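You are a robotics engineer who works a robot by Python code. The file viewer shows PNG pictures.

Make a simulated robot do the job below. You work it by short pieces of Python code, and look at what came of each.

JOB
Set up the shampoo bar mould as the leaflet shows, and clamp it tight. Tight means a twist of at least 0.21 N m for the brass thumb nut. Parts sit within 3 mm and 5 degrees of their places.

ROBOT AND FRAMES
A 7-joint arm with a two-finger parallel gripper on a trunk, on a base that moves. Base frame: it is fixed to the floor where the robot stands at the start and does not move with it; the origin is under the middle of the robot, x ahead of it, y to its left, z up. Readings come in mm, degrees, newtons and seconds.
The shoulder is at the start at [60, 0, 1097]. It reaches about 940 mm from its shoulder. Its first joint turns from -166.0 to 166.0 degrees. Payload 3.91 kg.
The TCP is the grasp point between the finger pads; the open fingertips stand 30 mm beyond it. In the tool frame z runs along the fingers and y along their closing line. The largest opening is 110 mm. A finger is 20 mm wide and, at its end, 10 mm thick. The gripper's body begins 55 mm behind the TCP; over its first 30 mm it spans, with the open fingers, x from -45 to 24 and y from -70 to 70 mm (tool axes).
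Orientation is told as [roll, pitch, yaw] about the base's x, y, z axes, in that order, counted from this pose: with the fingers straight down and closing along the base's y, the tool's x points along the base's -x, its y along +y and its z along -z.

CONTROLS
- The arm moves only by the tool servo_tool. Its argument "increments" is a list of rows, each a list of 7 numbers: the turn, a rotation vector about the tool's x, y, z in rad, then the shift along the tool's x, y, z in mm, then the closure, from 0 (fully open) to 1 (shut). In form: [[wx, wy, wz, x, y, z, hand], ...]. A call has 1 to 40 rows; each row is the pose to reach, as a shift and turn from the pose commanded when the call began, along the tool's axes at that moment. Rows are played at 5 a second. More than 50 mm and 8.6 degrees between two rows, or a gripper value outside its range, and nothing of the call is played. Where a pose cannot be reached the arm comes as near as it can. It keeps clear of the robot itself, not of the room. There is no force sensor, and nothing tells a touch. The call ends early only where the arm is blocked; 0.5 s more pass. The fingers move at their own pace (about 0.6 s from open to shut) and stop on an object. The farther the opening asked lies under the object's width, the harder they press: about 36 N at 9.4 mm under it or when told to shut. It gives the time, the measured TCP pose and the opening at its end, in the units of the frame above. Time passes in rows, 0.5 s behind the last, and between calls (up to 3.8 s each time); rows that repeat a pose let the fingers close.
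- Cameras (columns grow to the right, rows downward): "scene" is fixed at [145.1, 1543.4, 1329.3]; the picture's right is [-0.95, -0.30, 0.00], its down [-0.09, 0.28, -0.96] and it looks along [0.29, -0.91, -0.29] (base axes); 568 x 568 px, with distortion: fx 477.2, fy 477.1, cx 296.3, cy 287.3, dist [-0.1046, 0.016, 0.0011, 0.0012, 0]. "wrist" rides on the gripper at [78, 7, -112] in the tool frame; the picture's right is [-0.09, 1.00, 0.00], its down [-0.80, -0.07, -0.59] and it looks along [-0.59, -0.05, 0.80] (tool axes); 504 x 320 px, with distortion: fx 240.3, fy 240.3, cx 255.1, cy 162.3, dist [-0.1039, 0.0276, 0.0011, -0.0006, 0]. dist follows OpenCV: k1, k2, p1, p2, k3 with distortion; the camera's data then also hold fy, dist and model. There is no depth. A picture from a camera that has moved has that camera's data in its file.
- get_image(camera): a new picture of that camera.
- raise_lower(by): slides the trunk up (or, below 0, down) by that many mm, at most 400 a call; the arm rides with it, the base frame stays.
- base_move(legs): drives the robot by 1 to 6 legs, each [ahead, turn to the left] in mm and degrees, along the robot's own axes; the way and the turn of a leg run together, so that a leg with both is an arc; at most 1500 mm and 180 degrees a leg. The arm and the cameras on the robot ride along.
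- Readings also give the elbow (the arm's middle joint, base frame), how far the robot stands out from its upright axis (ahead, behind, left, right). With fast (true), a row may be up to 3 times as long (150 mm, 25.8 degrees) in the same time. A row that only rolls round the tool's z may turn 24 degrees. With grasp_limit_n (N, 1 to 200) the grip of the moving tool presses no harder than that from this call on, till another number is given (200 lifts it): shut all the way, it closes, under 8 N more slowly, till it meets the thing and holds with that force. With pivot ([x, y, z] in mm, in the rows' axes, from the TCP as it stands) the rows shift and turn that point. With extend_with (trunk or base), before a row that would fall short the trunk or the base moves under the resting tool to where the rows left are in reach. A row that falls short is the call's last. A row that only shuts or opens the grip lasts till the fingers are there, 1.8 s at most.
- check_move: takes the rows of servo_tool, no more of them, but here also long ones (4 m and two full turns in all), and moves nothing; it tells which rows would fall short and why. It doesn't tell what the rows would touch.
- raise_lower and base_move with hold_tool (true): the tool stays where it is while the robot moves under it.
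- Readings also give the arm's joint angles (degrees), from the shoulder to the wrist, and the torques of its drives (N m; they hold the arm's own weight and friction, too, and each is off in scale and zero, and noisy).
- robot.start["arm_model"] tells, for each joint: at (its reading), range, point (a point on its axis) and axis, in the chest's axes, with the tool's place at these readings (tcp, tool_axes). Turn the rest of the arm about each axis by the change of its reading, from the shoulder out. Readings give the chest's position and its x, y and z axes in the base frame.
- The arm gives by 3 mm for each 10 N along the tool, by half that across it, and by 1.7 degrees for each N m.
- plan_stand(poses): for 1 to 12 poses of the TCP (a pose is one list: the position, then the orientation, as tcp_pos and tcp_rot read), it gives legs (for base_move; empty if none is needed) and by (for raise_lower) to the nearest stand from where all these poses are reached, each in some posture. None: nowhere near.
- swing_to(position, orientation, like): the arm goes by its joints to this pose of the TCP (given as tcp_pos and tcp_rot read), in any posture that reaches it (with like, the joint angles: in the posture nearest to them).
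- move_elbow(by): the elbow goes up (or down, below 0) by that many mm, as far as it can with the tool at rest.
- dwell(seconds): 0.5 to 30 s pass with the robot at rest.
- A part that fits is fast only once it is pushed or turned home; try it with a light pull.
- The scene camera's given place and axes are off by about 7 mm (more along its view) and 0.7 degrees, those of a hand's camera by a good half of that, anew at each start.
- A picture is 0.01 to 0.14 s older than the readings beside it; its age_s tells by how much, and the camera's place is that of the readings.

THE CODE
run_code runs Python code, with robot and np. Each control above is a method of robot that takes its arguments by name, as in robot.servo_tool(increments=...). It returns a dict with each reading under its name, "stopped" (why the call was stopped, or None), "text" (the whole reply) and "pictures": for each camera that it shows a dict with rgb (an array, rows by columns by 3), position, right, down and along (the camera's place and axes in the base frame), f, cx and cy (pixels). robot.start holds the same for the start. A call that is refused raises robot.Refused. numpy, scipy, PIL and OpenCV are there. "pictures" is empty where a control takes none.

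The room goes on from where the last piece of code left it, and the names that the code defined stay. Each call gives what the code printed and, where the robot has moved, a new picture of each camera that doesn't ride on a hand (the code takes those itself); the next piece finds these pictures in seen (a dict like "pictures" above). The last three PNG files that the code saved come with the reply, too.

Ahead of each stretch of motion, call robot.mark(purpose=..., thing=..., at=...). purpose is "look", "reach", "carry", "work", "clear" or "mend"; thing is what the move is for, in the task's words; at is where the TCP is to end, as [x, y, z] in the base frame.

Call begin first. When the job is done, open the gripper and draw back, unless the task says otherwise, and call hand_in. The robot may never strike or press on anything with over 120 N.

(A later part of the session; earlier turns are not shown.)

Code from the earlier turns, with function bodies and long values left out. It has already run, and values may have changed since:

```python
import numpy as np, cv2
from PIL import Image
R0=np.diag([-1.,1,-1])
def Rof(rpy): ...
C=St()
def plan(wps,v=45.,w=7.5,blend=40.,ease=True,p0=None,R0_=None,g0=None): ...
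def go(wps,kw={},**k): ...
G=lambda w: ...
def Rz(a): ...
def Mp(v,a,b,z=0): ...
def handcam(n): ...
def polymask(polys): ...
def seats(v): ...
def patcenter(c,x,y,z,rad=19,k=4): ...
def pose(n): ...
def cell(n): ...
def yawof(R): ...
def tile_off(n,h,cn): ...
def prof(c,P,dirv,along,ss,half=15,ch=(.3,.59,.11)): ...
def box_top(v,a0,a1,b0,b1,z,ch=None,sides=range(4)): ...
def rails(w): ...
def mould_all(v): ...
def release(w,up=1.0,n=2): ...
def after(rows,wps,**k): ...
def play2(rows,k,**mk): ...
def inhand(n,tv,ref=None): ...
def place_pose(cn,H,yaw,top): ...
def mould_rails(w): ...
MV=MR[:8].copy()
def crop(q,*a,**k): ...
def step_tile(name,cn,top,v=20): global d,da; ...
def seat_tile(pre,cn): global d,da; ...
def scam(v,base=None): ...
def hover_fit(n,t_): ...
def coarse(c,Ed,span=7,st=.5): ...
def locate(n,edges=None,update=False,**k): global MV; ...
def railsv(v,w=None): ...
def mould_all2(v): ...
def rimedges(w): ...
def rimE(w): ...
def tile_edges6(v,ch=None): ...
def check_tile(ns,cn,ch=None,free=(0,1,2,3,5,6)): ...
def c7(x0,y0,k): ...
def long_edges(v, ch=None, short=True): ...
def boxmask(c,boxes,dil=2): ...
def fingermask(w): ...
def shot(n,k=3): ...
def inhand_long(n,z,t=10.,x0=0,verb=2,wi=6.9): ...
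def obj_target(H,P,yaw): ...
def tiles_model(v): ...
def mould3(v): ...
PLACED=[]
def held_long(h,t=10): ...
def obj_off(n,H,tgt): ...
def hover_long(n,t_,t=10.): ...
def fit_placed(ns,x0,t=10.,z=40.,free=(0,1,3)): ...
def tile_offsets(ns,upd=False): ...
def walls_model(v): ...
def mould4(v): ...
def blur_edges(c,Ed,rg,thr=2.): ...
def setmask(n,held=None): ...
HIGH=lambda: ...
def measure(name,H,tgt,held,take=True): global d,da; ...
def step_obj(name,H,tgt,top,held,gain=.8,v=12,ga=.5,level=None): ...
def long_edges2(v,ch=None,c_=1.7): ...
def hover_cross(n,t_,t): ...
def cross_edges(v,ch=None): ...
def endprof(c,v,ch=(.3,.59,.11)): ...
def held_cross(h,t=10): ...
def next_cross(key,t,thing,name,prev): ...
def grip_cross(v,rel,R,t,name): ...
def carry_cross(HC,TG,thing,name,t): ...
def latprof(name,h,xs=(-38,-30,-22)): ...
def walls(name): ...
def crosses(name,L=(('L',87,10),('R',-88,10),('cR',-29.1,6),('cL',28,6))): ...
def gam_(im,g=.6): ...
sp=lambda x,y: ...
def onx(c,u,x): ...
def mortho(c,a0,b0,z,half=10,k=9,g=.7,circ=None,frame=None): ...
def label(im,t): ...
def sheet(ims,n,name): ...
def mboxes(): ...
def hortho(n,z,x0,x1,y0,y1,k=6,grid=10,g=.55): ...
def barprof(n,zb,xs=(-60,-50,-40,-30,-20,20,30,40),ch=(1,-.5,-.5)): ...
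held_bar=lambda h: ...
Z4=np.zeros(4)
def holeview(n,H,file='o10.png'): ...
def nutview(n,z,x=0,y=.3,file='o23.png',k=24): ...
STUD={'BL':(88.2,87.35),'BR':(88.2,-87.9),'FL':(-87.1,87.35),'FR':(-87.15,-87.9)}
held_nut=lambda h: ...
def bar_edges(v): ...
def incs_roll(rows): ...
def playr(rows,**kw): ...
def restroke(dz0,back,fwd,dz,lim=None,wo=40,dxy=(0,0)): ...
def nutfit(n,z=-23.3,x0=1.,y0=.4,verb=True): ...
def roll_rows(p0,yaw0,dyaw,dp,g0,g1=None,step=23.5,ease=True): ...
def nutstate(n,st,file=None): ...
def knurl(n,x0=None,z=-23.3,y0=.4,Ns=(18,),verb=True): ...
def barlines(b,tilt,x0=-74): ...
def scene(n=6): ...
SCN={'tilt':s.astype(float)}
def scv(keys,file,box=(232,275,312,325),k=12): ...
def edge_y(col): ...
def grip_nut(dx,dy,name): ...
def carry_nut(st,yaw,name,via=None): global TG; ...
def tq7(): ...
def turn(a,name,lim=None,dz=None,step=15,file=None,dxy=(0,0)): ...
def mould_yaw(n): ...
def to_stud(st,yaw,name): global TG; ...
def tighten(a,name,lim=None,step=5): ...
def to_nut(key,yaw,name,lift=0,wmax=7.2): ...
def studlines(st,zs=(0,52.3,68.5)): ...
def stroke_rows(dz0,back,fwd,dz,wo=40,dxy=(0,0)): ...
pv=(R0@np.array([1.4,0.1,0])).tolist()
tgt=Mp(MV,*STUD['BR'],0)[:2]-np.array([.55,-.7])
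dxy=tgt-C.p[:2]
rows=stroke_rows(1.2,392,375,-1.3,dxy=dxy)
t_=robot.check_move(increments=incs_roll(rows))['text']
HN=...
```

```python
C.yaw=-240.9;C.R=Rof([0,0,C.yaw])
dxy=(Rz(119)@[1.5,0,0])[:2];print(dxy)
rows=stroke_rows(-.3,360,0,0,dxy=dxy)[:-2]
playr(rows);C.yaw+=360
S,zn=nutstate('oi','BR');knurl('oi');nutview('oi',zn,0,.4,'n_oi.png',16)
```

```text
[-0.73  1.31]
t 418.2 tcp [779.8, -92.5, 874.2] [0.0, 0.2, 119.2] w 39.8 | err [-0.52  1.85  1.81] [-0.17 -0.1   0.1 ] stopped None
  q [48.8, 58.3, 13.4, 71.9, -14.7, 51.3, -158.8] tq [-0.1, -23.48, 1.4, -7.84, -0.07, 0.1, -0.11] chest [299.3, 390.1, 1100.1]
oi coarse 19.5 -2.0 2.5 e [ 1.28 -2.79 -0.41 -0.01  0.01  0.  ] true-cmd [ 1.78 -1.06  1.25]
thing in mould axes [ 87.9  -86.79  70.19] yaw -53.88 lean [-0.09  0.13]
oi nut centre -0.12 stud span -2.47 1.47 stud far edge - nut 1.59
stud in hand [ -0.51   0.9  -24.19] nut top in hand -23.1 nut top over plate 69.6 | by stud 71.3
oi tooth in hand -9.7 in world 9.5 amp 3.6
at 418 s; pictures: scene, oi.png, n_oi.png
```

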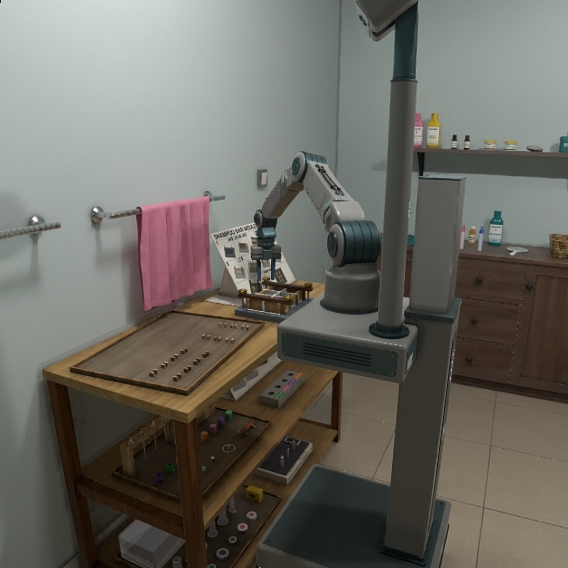

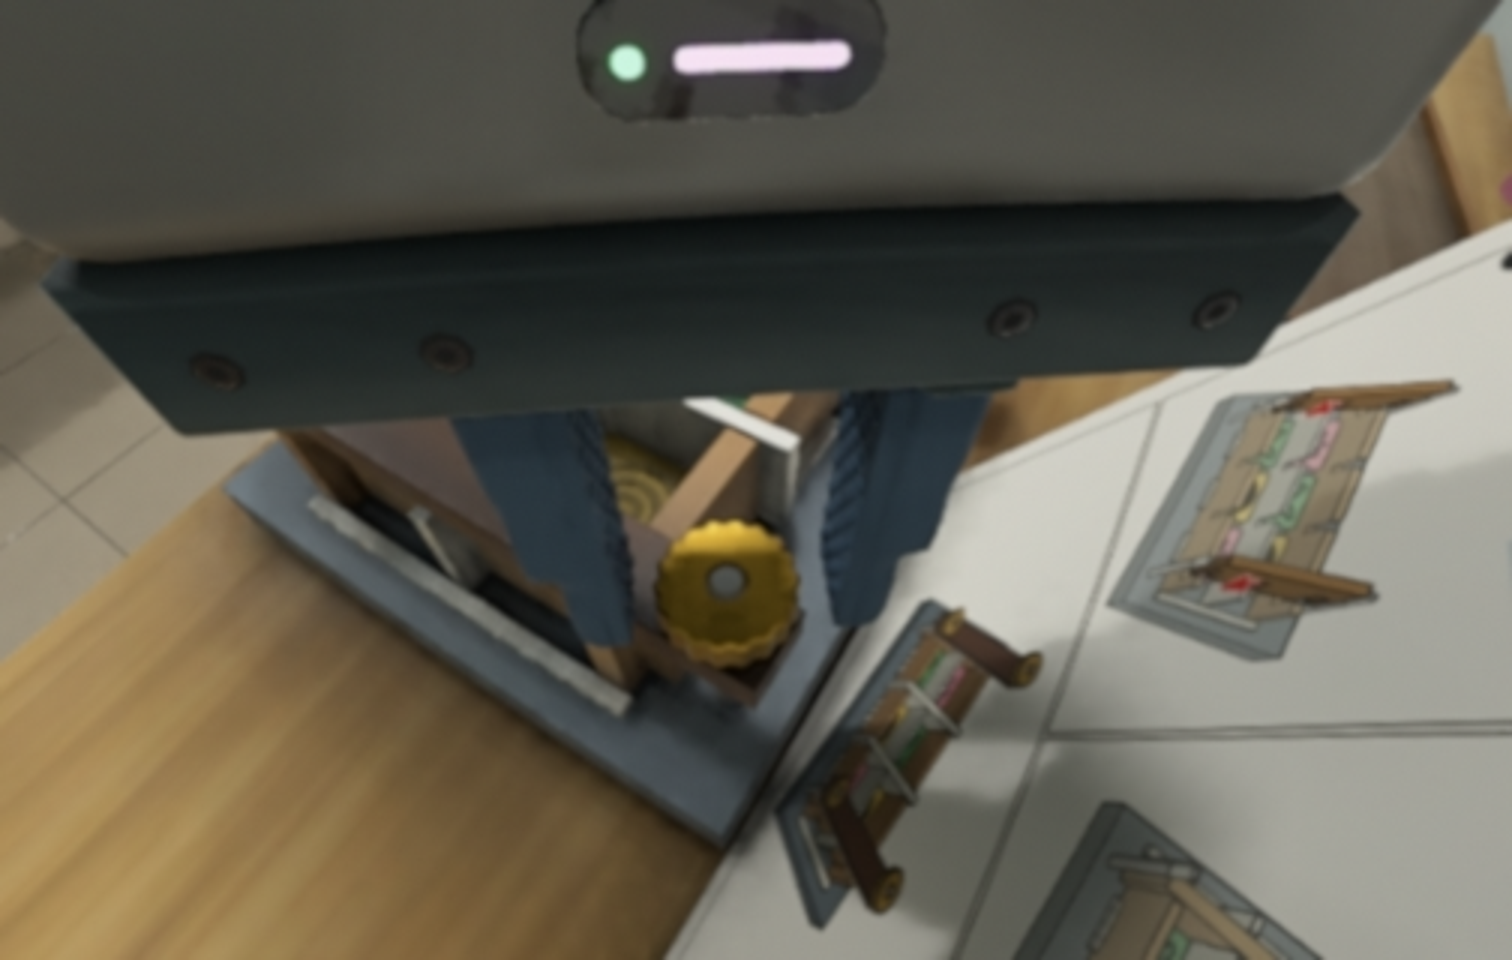

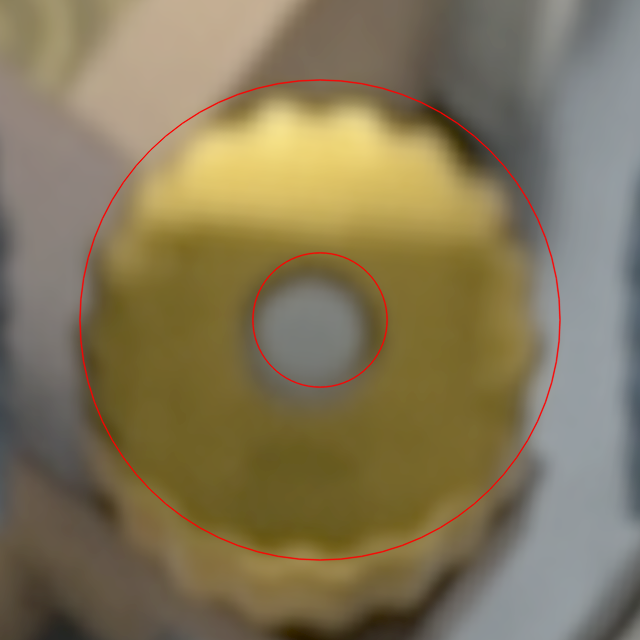

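```python
ims=[]
for n,x in [('ng',-.4),('nh',-.3),('ni',.4),('nj',-.5),('of',2.0),('og',2.6),('oh',1.6),('oi',-.4)]:
    im=mortho(handcam(n),x,.4,-23.3,8,24,.7,(4.2,),Z4).copy()
    cv2.putText(im,n,(5,25),0,.9,(255,255,255),2);ims.append(im)
Image.fromarray(np.vstack([np.hstack(ims[:4]),np.hstack(ims[4:])])).save('cmp_o1.png')
SCN['BR2']=scene();scv(['FR0','FR2','BR2'],'sc_o1.png',box=(232,272,322,302),k=14)
```

```text
at 418 s; pictures: cmp_o1.png, sc_o1.png
```

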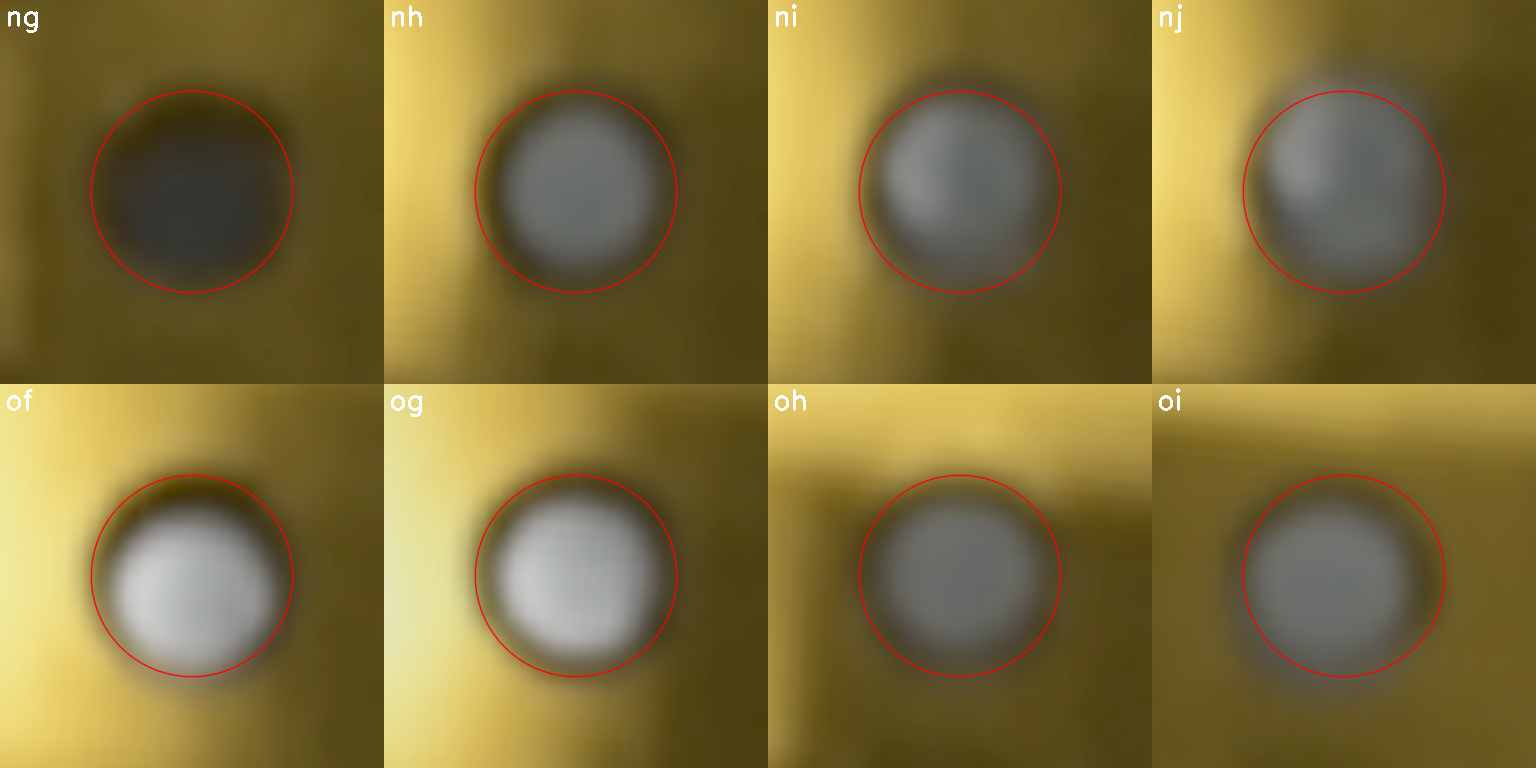

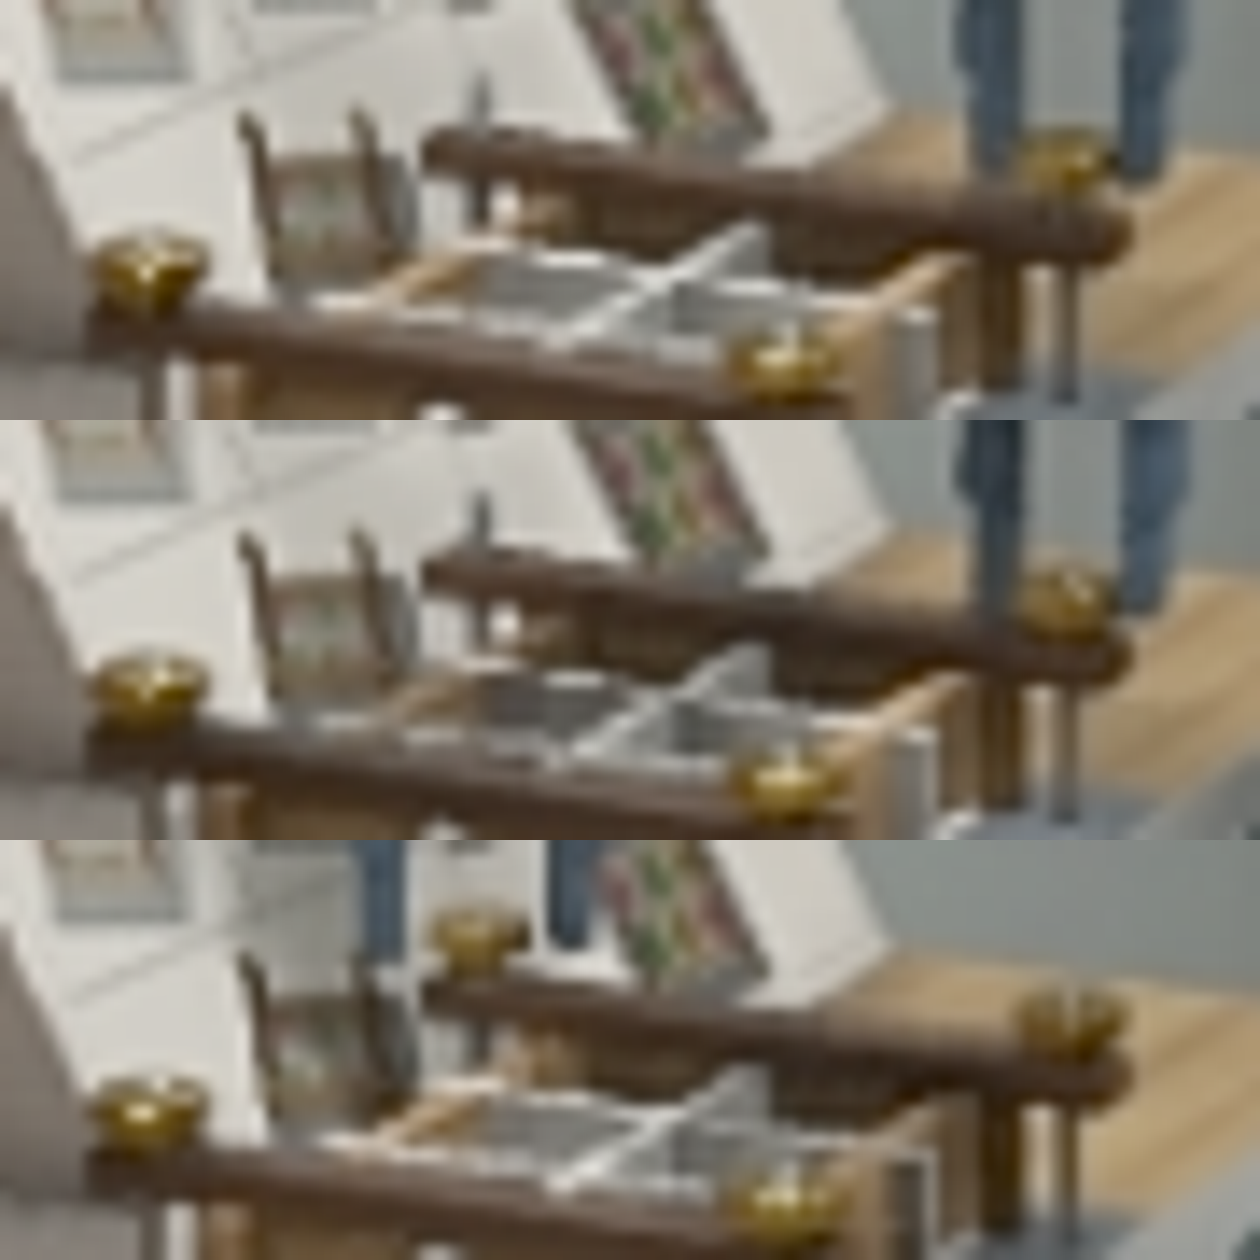

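```python
MV[0]+=-.8;MV[1]+=1.4
dxy=(Rz(119)@[-.3,.3,0]);p0=C.p+dxy
rows=[(p0,C.R,1.)]*2
rr=roll_rows(p0,C.yaw,-360,[0,0,-1.3],1.)
rows+=[(p-[0,0,min(1.,(i+1)/2)*1.0],R,g) for i,(p,R,g) in enumerate(rr)]
playr(rows,grasp_limit_n=12);C.yaw-=360
HN=np.array([0,.4,-23.3,0.])
S,zn=nutstate('oj','BR');knurl('oj');nutview('oj',-23.3,0,.4,'n_oj.png',16)
```

```text
t 423.3 tcp [780.9, -94.5, 871.2] [0.2, 0.1, 119.6] w 28.9 | err [0.7  0.26 1.11] [-0.19  0.13  0.5 ] stopped None
  q [13.1, 71.8, -56.9, 71.6, 59.8, 66.7, 160.5] tq [-1.33, -21.31, -5.45, -4.41, 0.33, -0.14, -0.05] chest [298.7, 390.7, 1097.3]
oj coarse 19.2 2.0 1.0 e [-1.32 -1.22  0.2  -0.   -0.   -0.01] true-cmd [0.64 0.66 1.58]
thing in mould axes [ 87.4  -86.98  67.42] yaw -53.66 lean [0.05 0.25]
oj nut centre 0.03 stud span -3.34 9.61 stud far edge - nut 9.58
stud in hand [ -0.66   0.39 -22.22] nut top in hand -22.6 nut top over plate 68.1 | by stud 56.5
oj tooth in hand 8.7 in world 8.1 amp 3.5
at 423 s; pictures: scene, oj.png, n_oj.png
```

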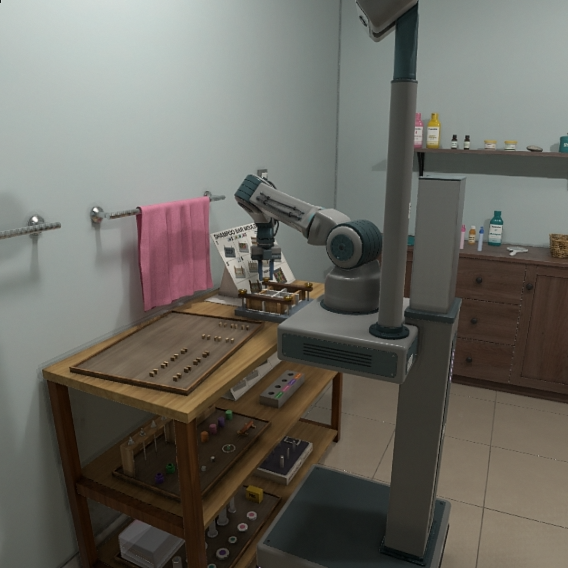

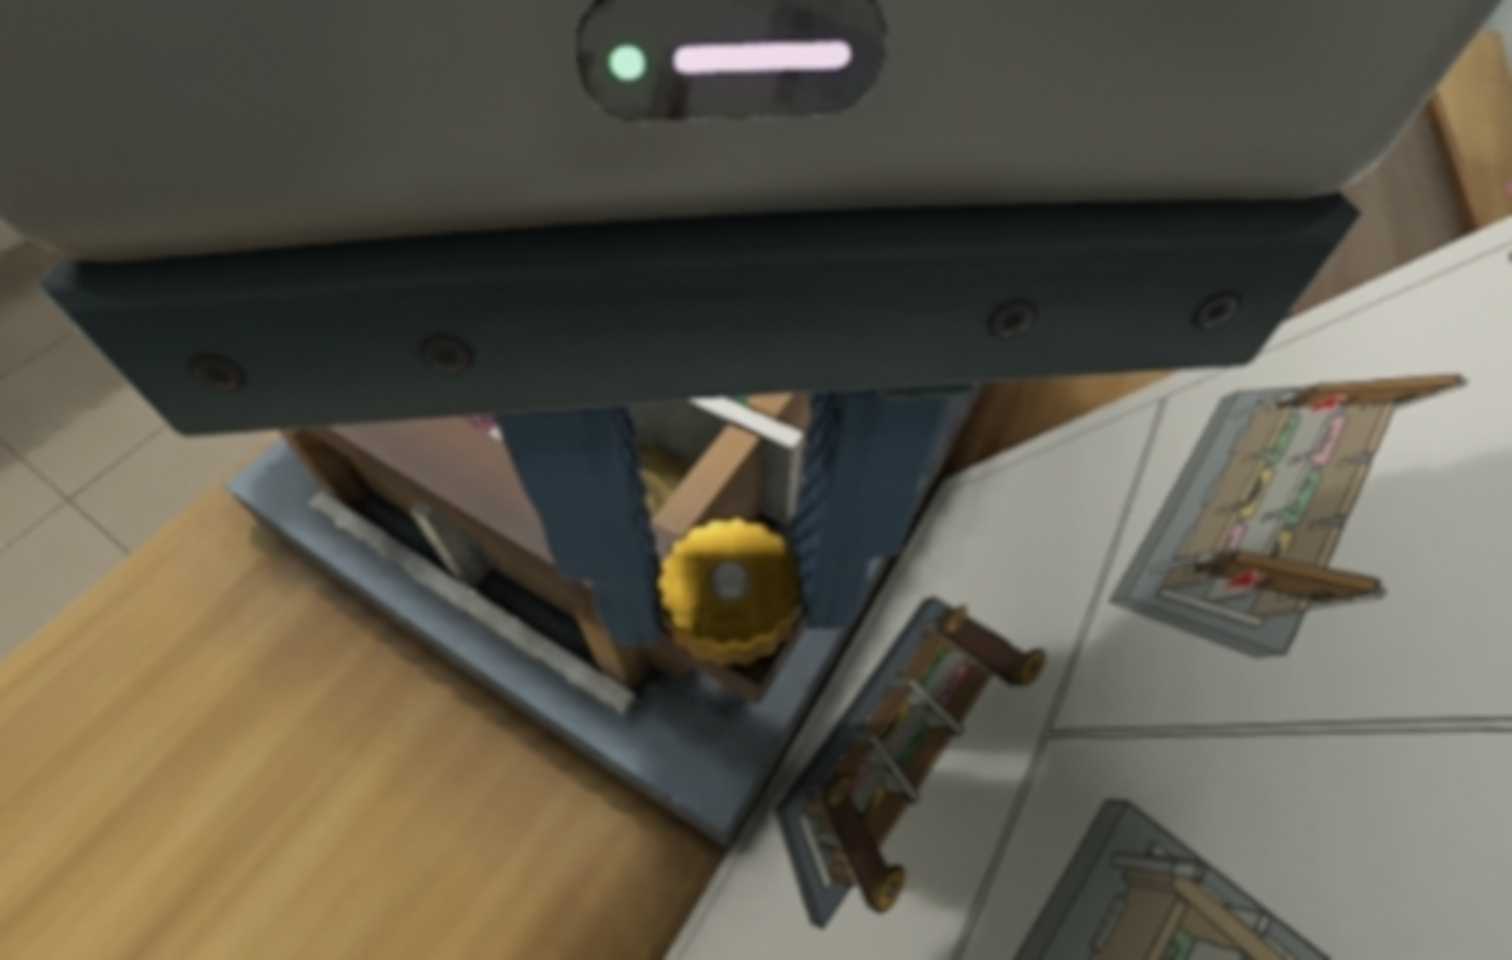

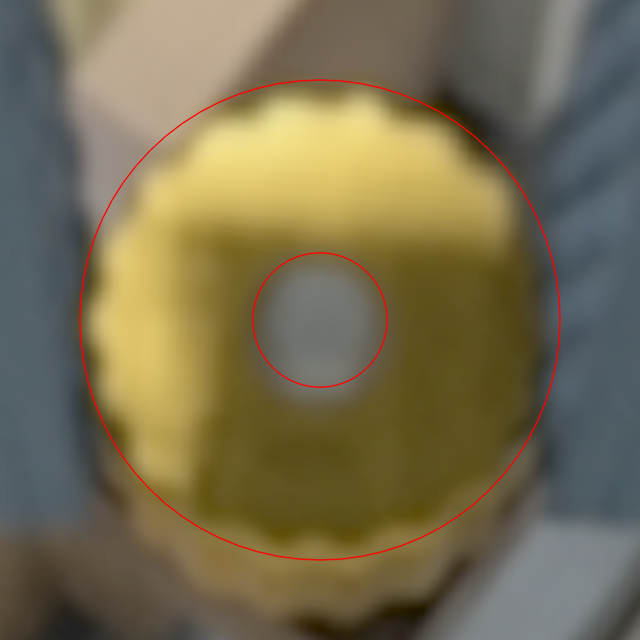

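```python
dxy=(Rz(119)@[-.4,0,0])[:2]
restroke(0.8,360,360,-1.4,12,dxy=dxy)
S,zn=nutstate('ok','BR');knurl('ok');nutview('ok',-23.3,0,.4,'n_ok.png',16)
```

```text
37 rows
t 432.5 tcp [781.2, -93.7, 869.5] [-0.3, 0.1, 119.4] w 28.9 | err [0.81 1.41 0.01] [ 0.06 -0.31  0.3 ] stopped None
  q [13.4, 72.2, -56.8, 71.4, 60.5, 66.7, 160.4] tq [0.27, -23.24, -7.48, -5.26, -0.03, 0.0, -0.08] chest [298.4, 391.2, 1100.1]
ok coarse 19.4 1.5 2.5 e [-1.44 -2.8  -0.09  0.   -0.01  0.  ] true-cmd [ 0.93  0.03 -0.36]
thing in mould axes [ 88.15 -87.73  64.88] yaw -53.78 lean [-0.33 -0.14]
ok nut centre 1.99 stud span -1.99 4.44 stud far edge - nut 2.45
stud in hand [  0.38   0.53 -19.68] nut top in hand -20.9 nut top over plate 67.2 | by stud 69.7
ok tooth in hand 8.7 in world 8.1 amp 2.4
at 432 s; pictures: scene, ok.png, n_ok.png
```

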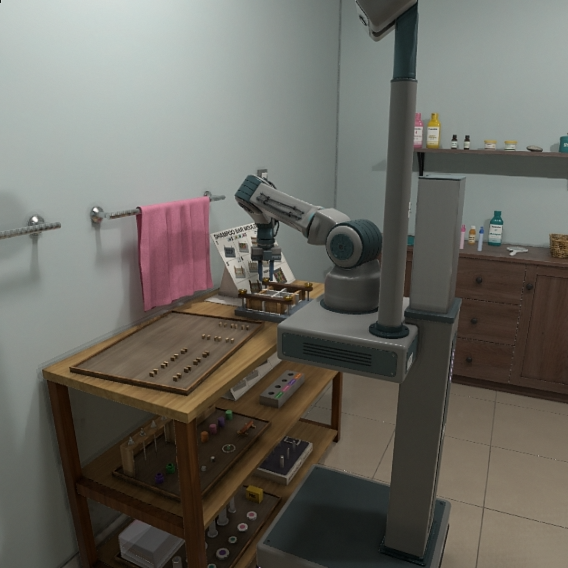

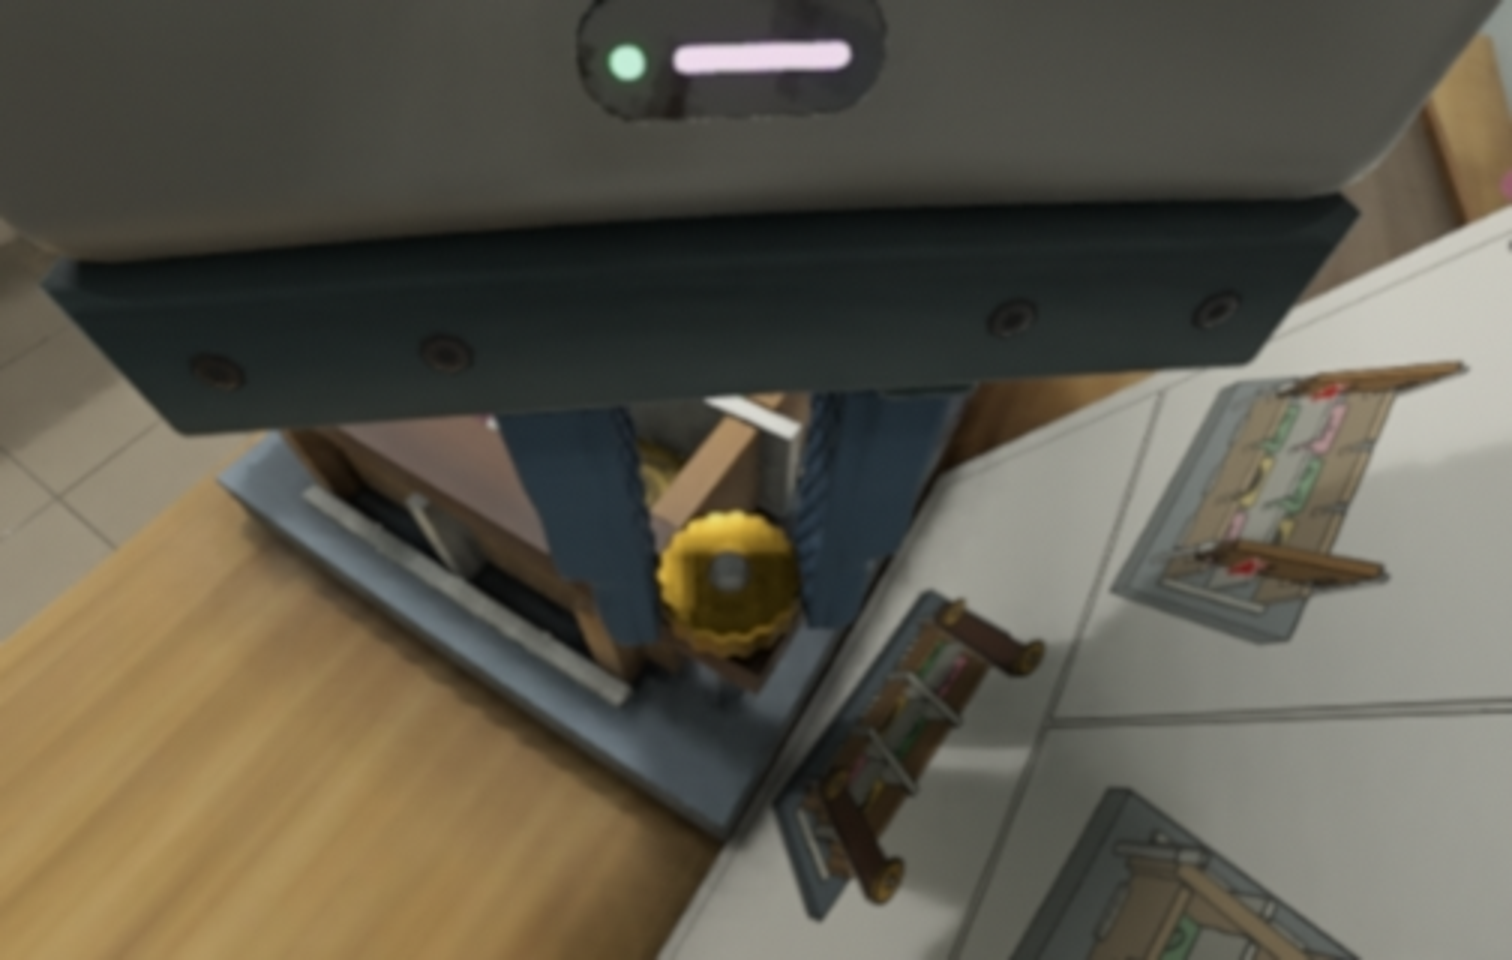

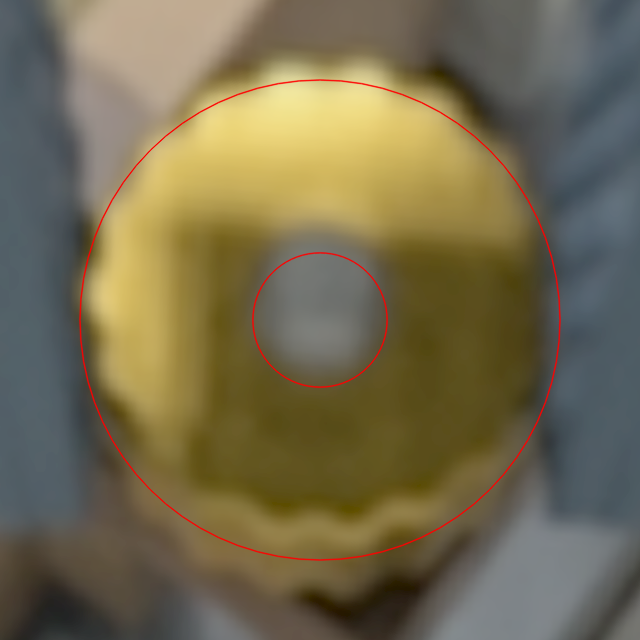

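```python
restroke(1.2,360,170,-0.6,200,dxy=(0,0))
shot('ol');knurl('ol');print('twist',round(C.last['joint torques'][6]+.09,2),C.yaw);nutview('ol',-23.3,0,.4,'n_ol.png',16)
```

```text
29 rows
t 439.7 tcp [780.9, -93.0, 870.2] [0.1, 0.0, -50.6] w 28.8 | err [0.51 2.11 0.11] [ 0.06 -0.08  0.3 ] stopped None
  q [27.4, 60.8, -25.6, 71.2, 28.0, 54.0, -14.2] tq [0.34, -22.15, -3.9, -7.26, -0.04, -0.15, 0.01] chest [298.8, 390.4, 1099.0]
ol tooth in hand 9.7 in world 19.1 amp 5.4
twist 0.1 -50.900000000000006
at 440 s; pictures: scene, ol.png, n_ol.png
```

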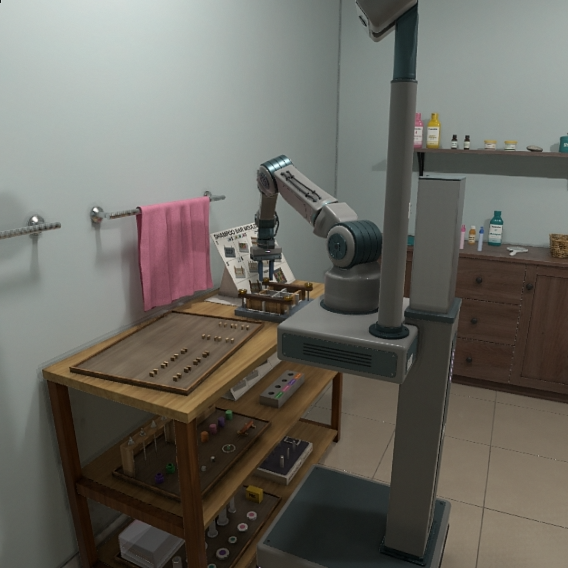

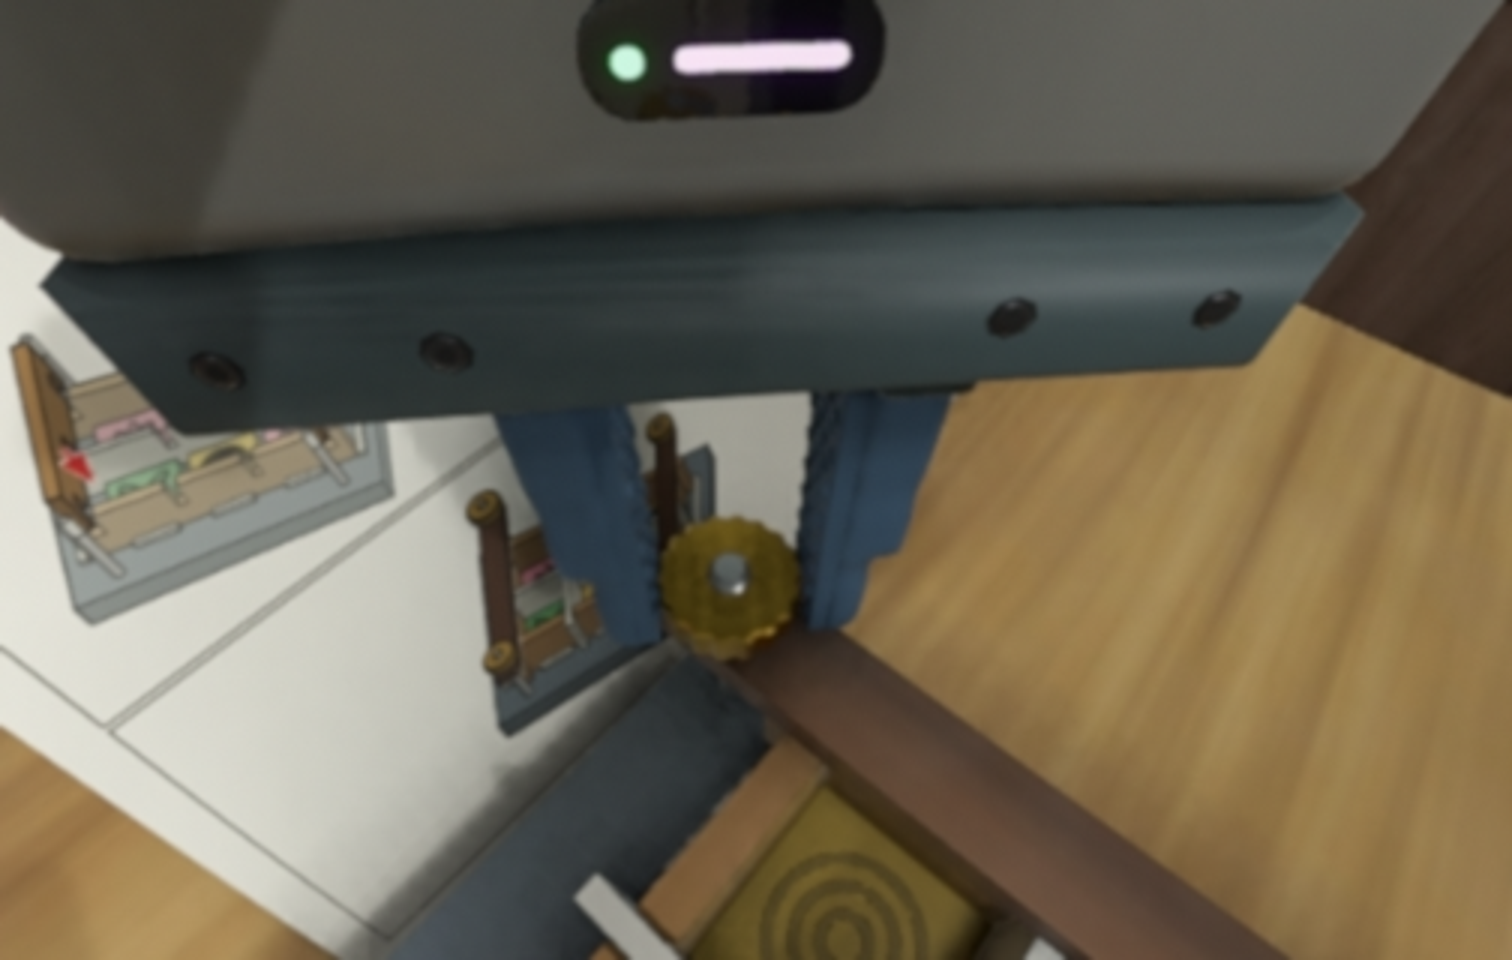

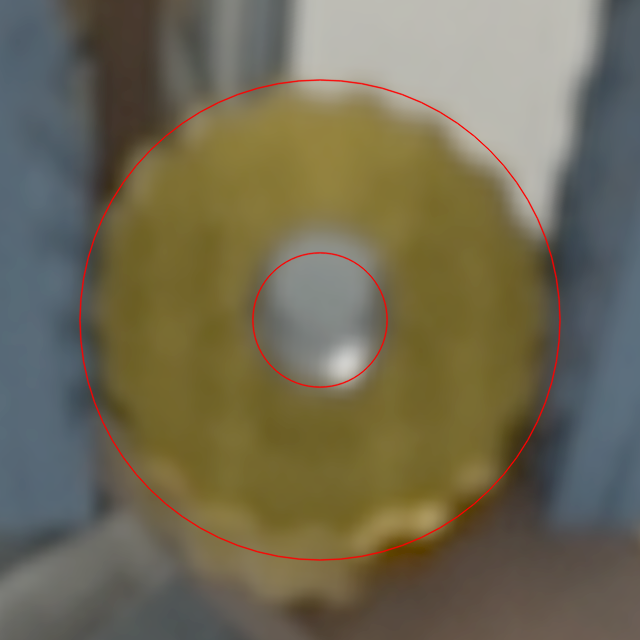

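```python
r=tighten(45,'om',step=7.5);nutview('om',-23.3,0,.4,'n_om.png',16)
```

```text
t 441.3 tcp [780.9, -93.2, 870.2] [0.0, 0.1, -95.2] w 28.8 | err [0.51 1.91 0.27] [ 0.1  -0.01  0.7 ] stopped None
  q [23.2, 62.9, -33.8, 71.0, 36.4, 56.6, 25.6] tq [0.45, -21.87, -4.74, -5.72, 0.2, 0.08, 0.3] chest [298.8, 390.2, 1099.3]
om coarse 15.1 0.0 2.5 e [ 0.45 -2.34 -0.4  -0.03  0.02 -0.02] true-cmd [ 0.46 -0.12  0.32]
mould [ 0.09  0.29 -0.21]
om tooth in hand -9.0 in world 15.8 amp 2.3
twist 0.39
at 441 s; pictures: scene, om.png, n_om.png
```

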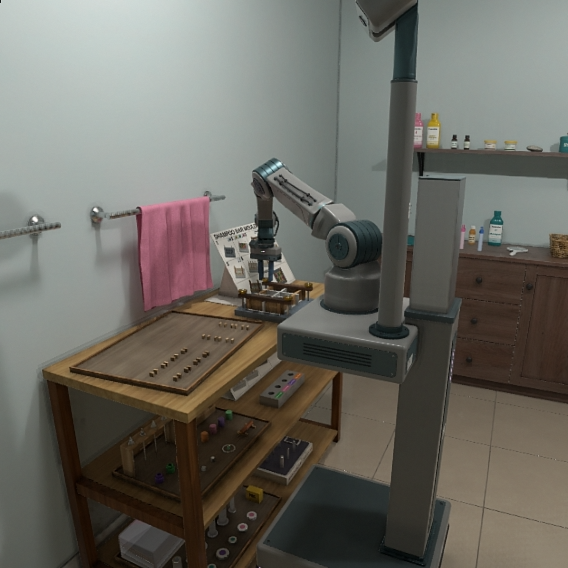

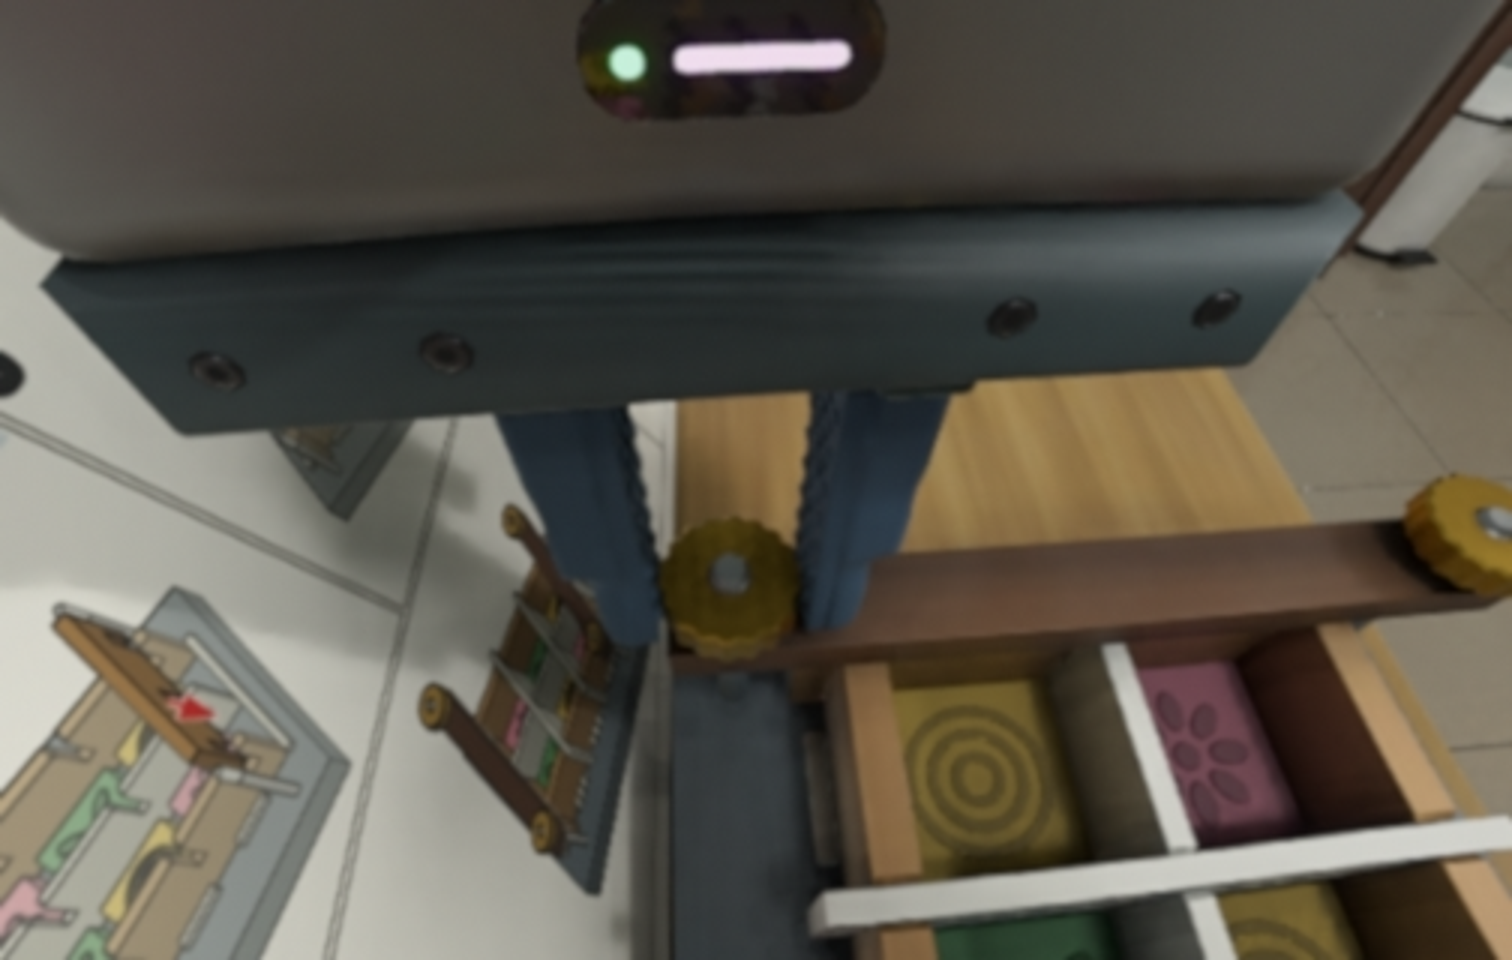

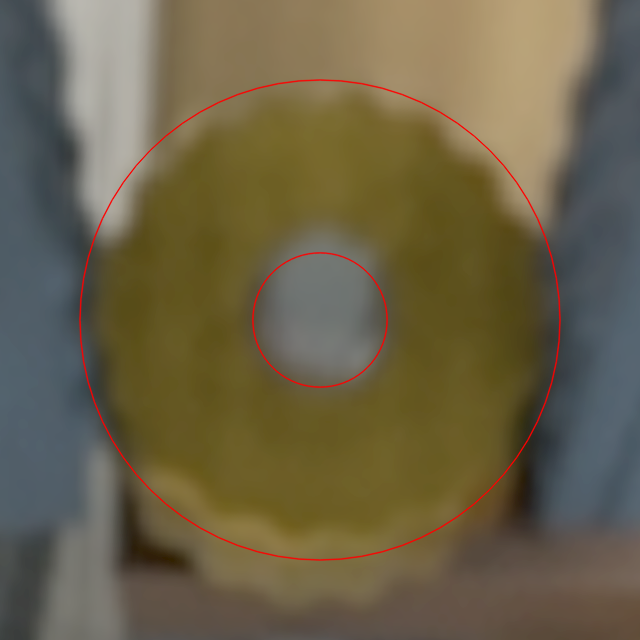

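```python
r=tighten(10,'on',step=5);nutview('on',-23.3,0,.4,'n_on.png',16)
```

```text
t 442.0 tcp [781.0, -92.5, 870.1] [0.0, 0.1, -105.4] w 29.0 | err [0.61 2.61 0.2 ] [ 0.1  -0.03  0.5 ] stopped None
  q [22.2, 63.3, -35.6, 71.4, 38.4, 57.0, 34.9] tq [0.44, -22.69, -5.4, -6.33, 0.12, 0.12, 0.22] chest [298.9, 390.2, 1099.2]
on coarse 17.5 0.0 2.0 e [ 0.21 -2.21 -0.68 -0.05  0.02 -0.01] true-cmd [0.71 0.9  0.03]
mould [-0.21 -0.24  0.05]
on tooth in hand 3.1 in world 17.7 amp 3.1
twist 0.31
at 442 s; pictures: scene, on.png, n_on.png
```

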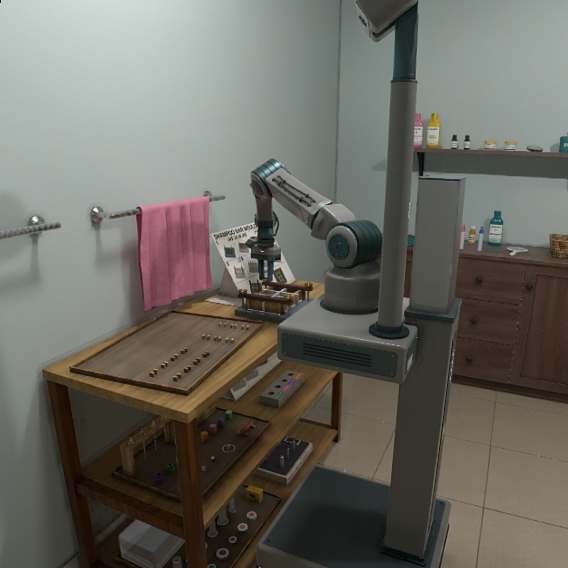

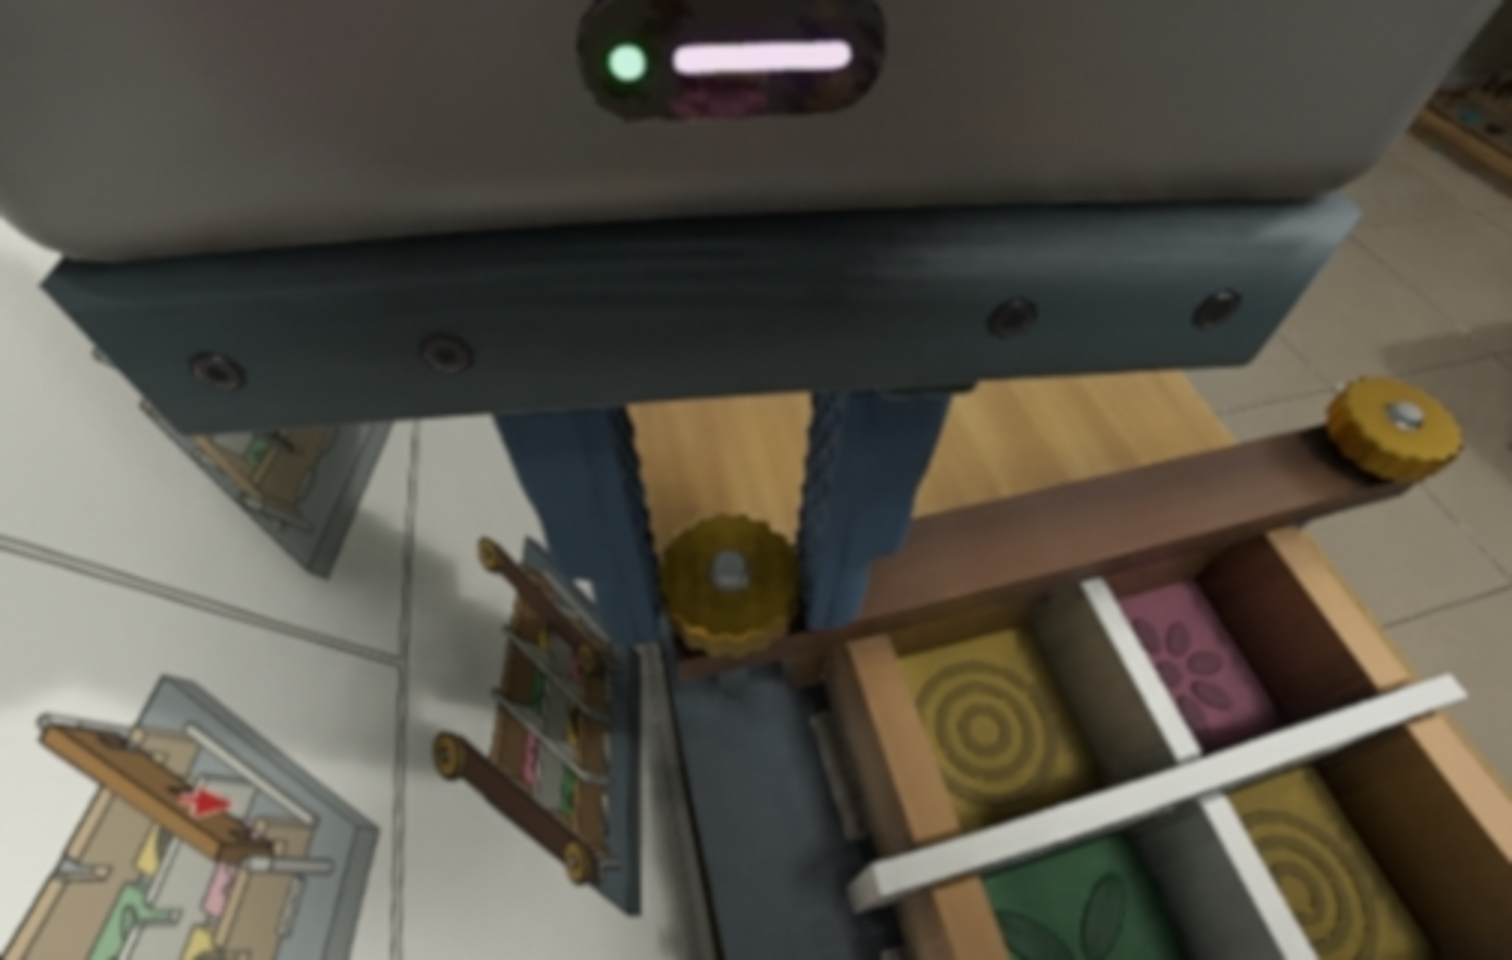

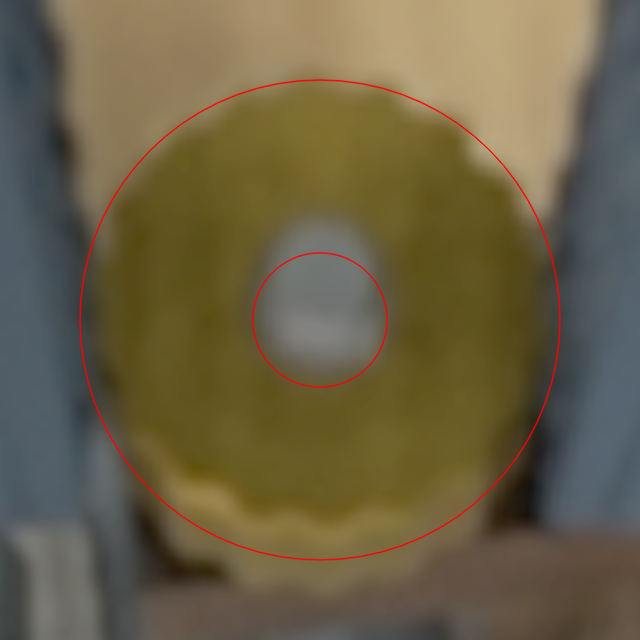

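```python
PLACED.append(((*STUD['BR'],59),(15,15,7)))
MV[1]+=.7
yaw=92;st='FR';TG=(*STUD[st],65.5,0);HN=np.array([0,.4,-23.3,0.])
p_=np.array([605.3,-74.1,870.3]);u=(p_-C.p)*[1,1,0];u/=np.linalg.norm(u);dy=yaw-C.yaw
path=plan([(C.p+[0,0,18],None,None,12),(C.p+u*20+[0,0,28],None,None,9),(p_-u*16+[0,0,28],None,None,8.5),(p_+[0,0,20],None,None,8),(p_,None,None,10)],g0=G(42))
n=len(path);w=np.ones(n);w[0]=0;w[1]=.6;w[-1]=0;w[-2]=.6;f=np.cumsum(w)/w.sum()
rows=[(C.p,C.R,G(42))]+[(q[0],Rof([0,0,C.yaw+dy*s]),G(42)) for q,s in zip(path,f)]
print(n,np.abs(np.diff(f)*dy).max());print(np.array([q[0] for q in rows]).round(0)[[0,1,2,3,4,5,-6,-5,-4,-3,-2,-1]])
t_=robot.check_move(increments=incs_roll(rows))['text'];print(t_)
if 'every row' in t_ and np.abs(np.diff(f)*dy).max()<8.5:
    robot.mark(purpose='clear',thing='brass thumb nut',at=(C.p+[0,0,25]).tolist())
    robot.mark(purpose='reach',thing='brass thumb nut',at=p_.tolist())
    playr(rows);C.yaw=yaw;S,zn=nutstate('pa',st);knurl('pa');nutview('pa',zn,0,.4,'n_pa.png',16)
```

```text
27 8.17768595041324
[[780. -95. 870.]
 [780. -95. 874.]
 [780. -95. 884.]
 [775. -94. 891.]
 [767. -94. 894.]
 [759. -93. 897.]
 [620. -76. 897.]
 [613. -75. 894.]
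 [607. -74. 890.]
 [605. -74. 882.]
 [605. -74. 874.]
 [605. -74. 870.]]
every row is in reach
t 448.2 tcp [606.1, -74.6, 871.4] [-0.2, 0.1, 92.3] w 42.1 | err [ 0.8 -0.5  1.1] [-0.09 -0.2   0.3 ] stopped None
  q [61.5, 44.6, 9.4, 101.7, -11.6, 34.5, -144.5] tq [-0.24, -19.27, 1.07, -5.68, -0.12, -0.04, -0.04] chest [298.8, 390.0, 1099.0]
pa coarse 17.7 2.0 1.0 e [-0.36 -1.11 -1.45  0.    0.1  -0.  ] true-cmd [ 1.6  -1.61  0.18]
thing in mould axes [-87.43 -90.    66.23] yaw -80.91 lean [-0.06  0.1 ]
pa nut centre 2.69 stud span -1.06 7.05 stud far edge - nut 4.36
stud in hand [  2.11   0.33 -21.03] nut top in hand -22.8 nut top over plate 66.7 | by stud 66.2
pa tooth in hand 7.2 in world 19.5 amp 4.8
at 448 s; pictures: scene, pa.png, n_pa.png
```

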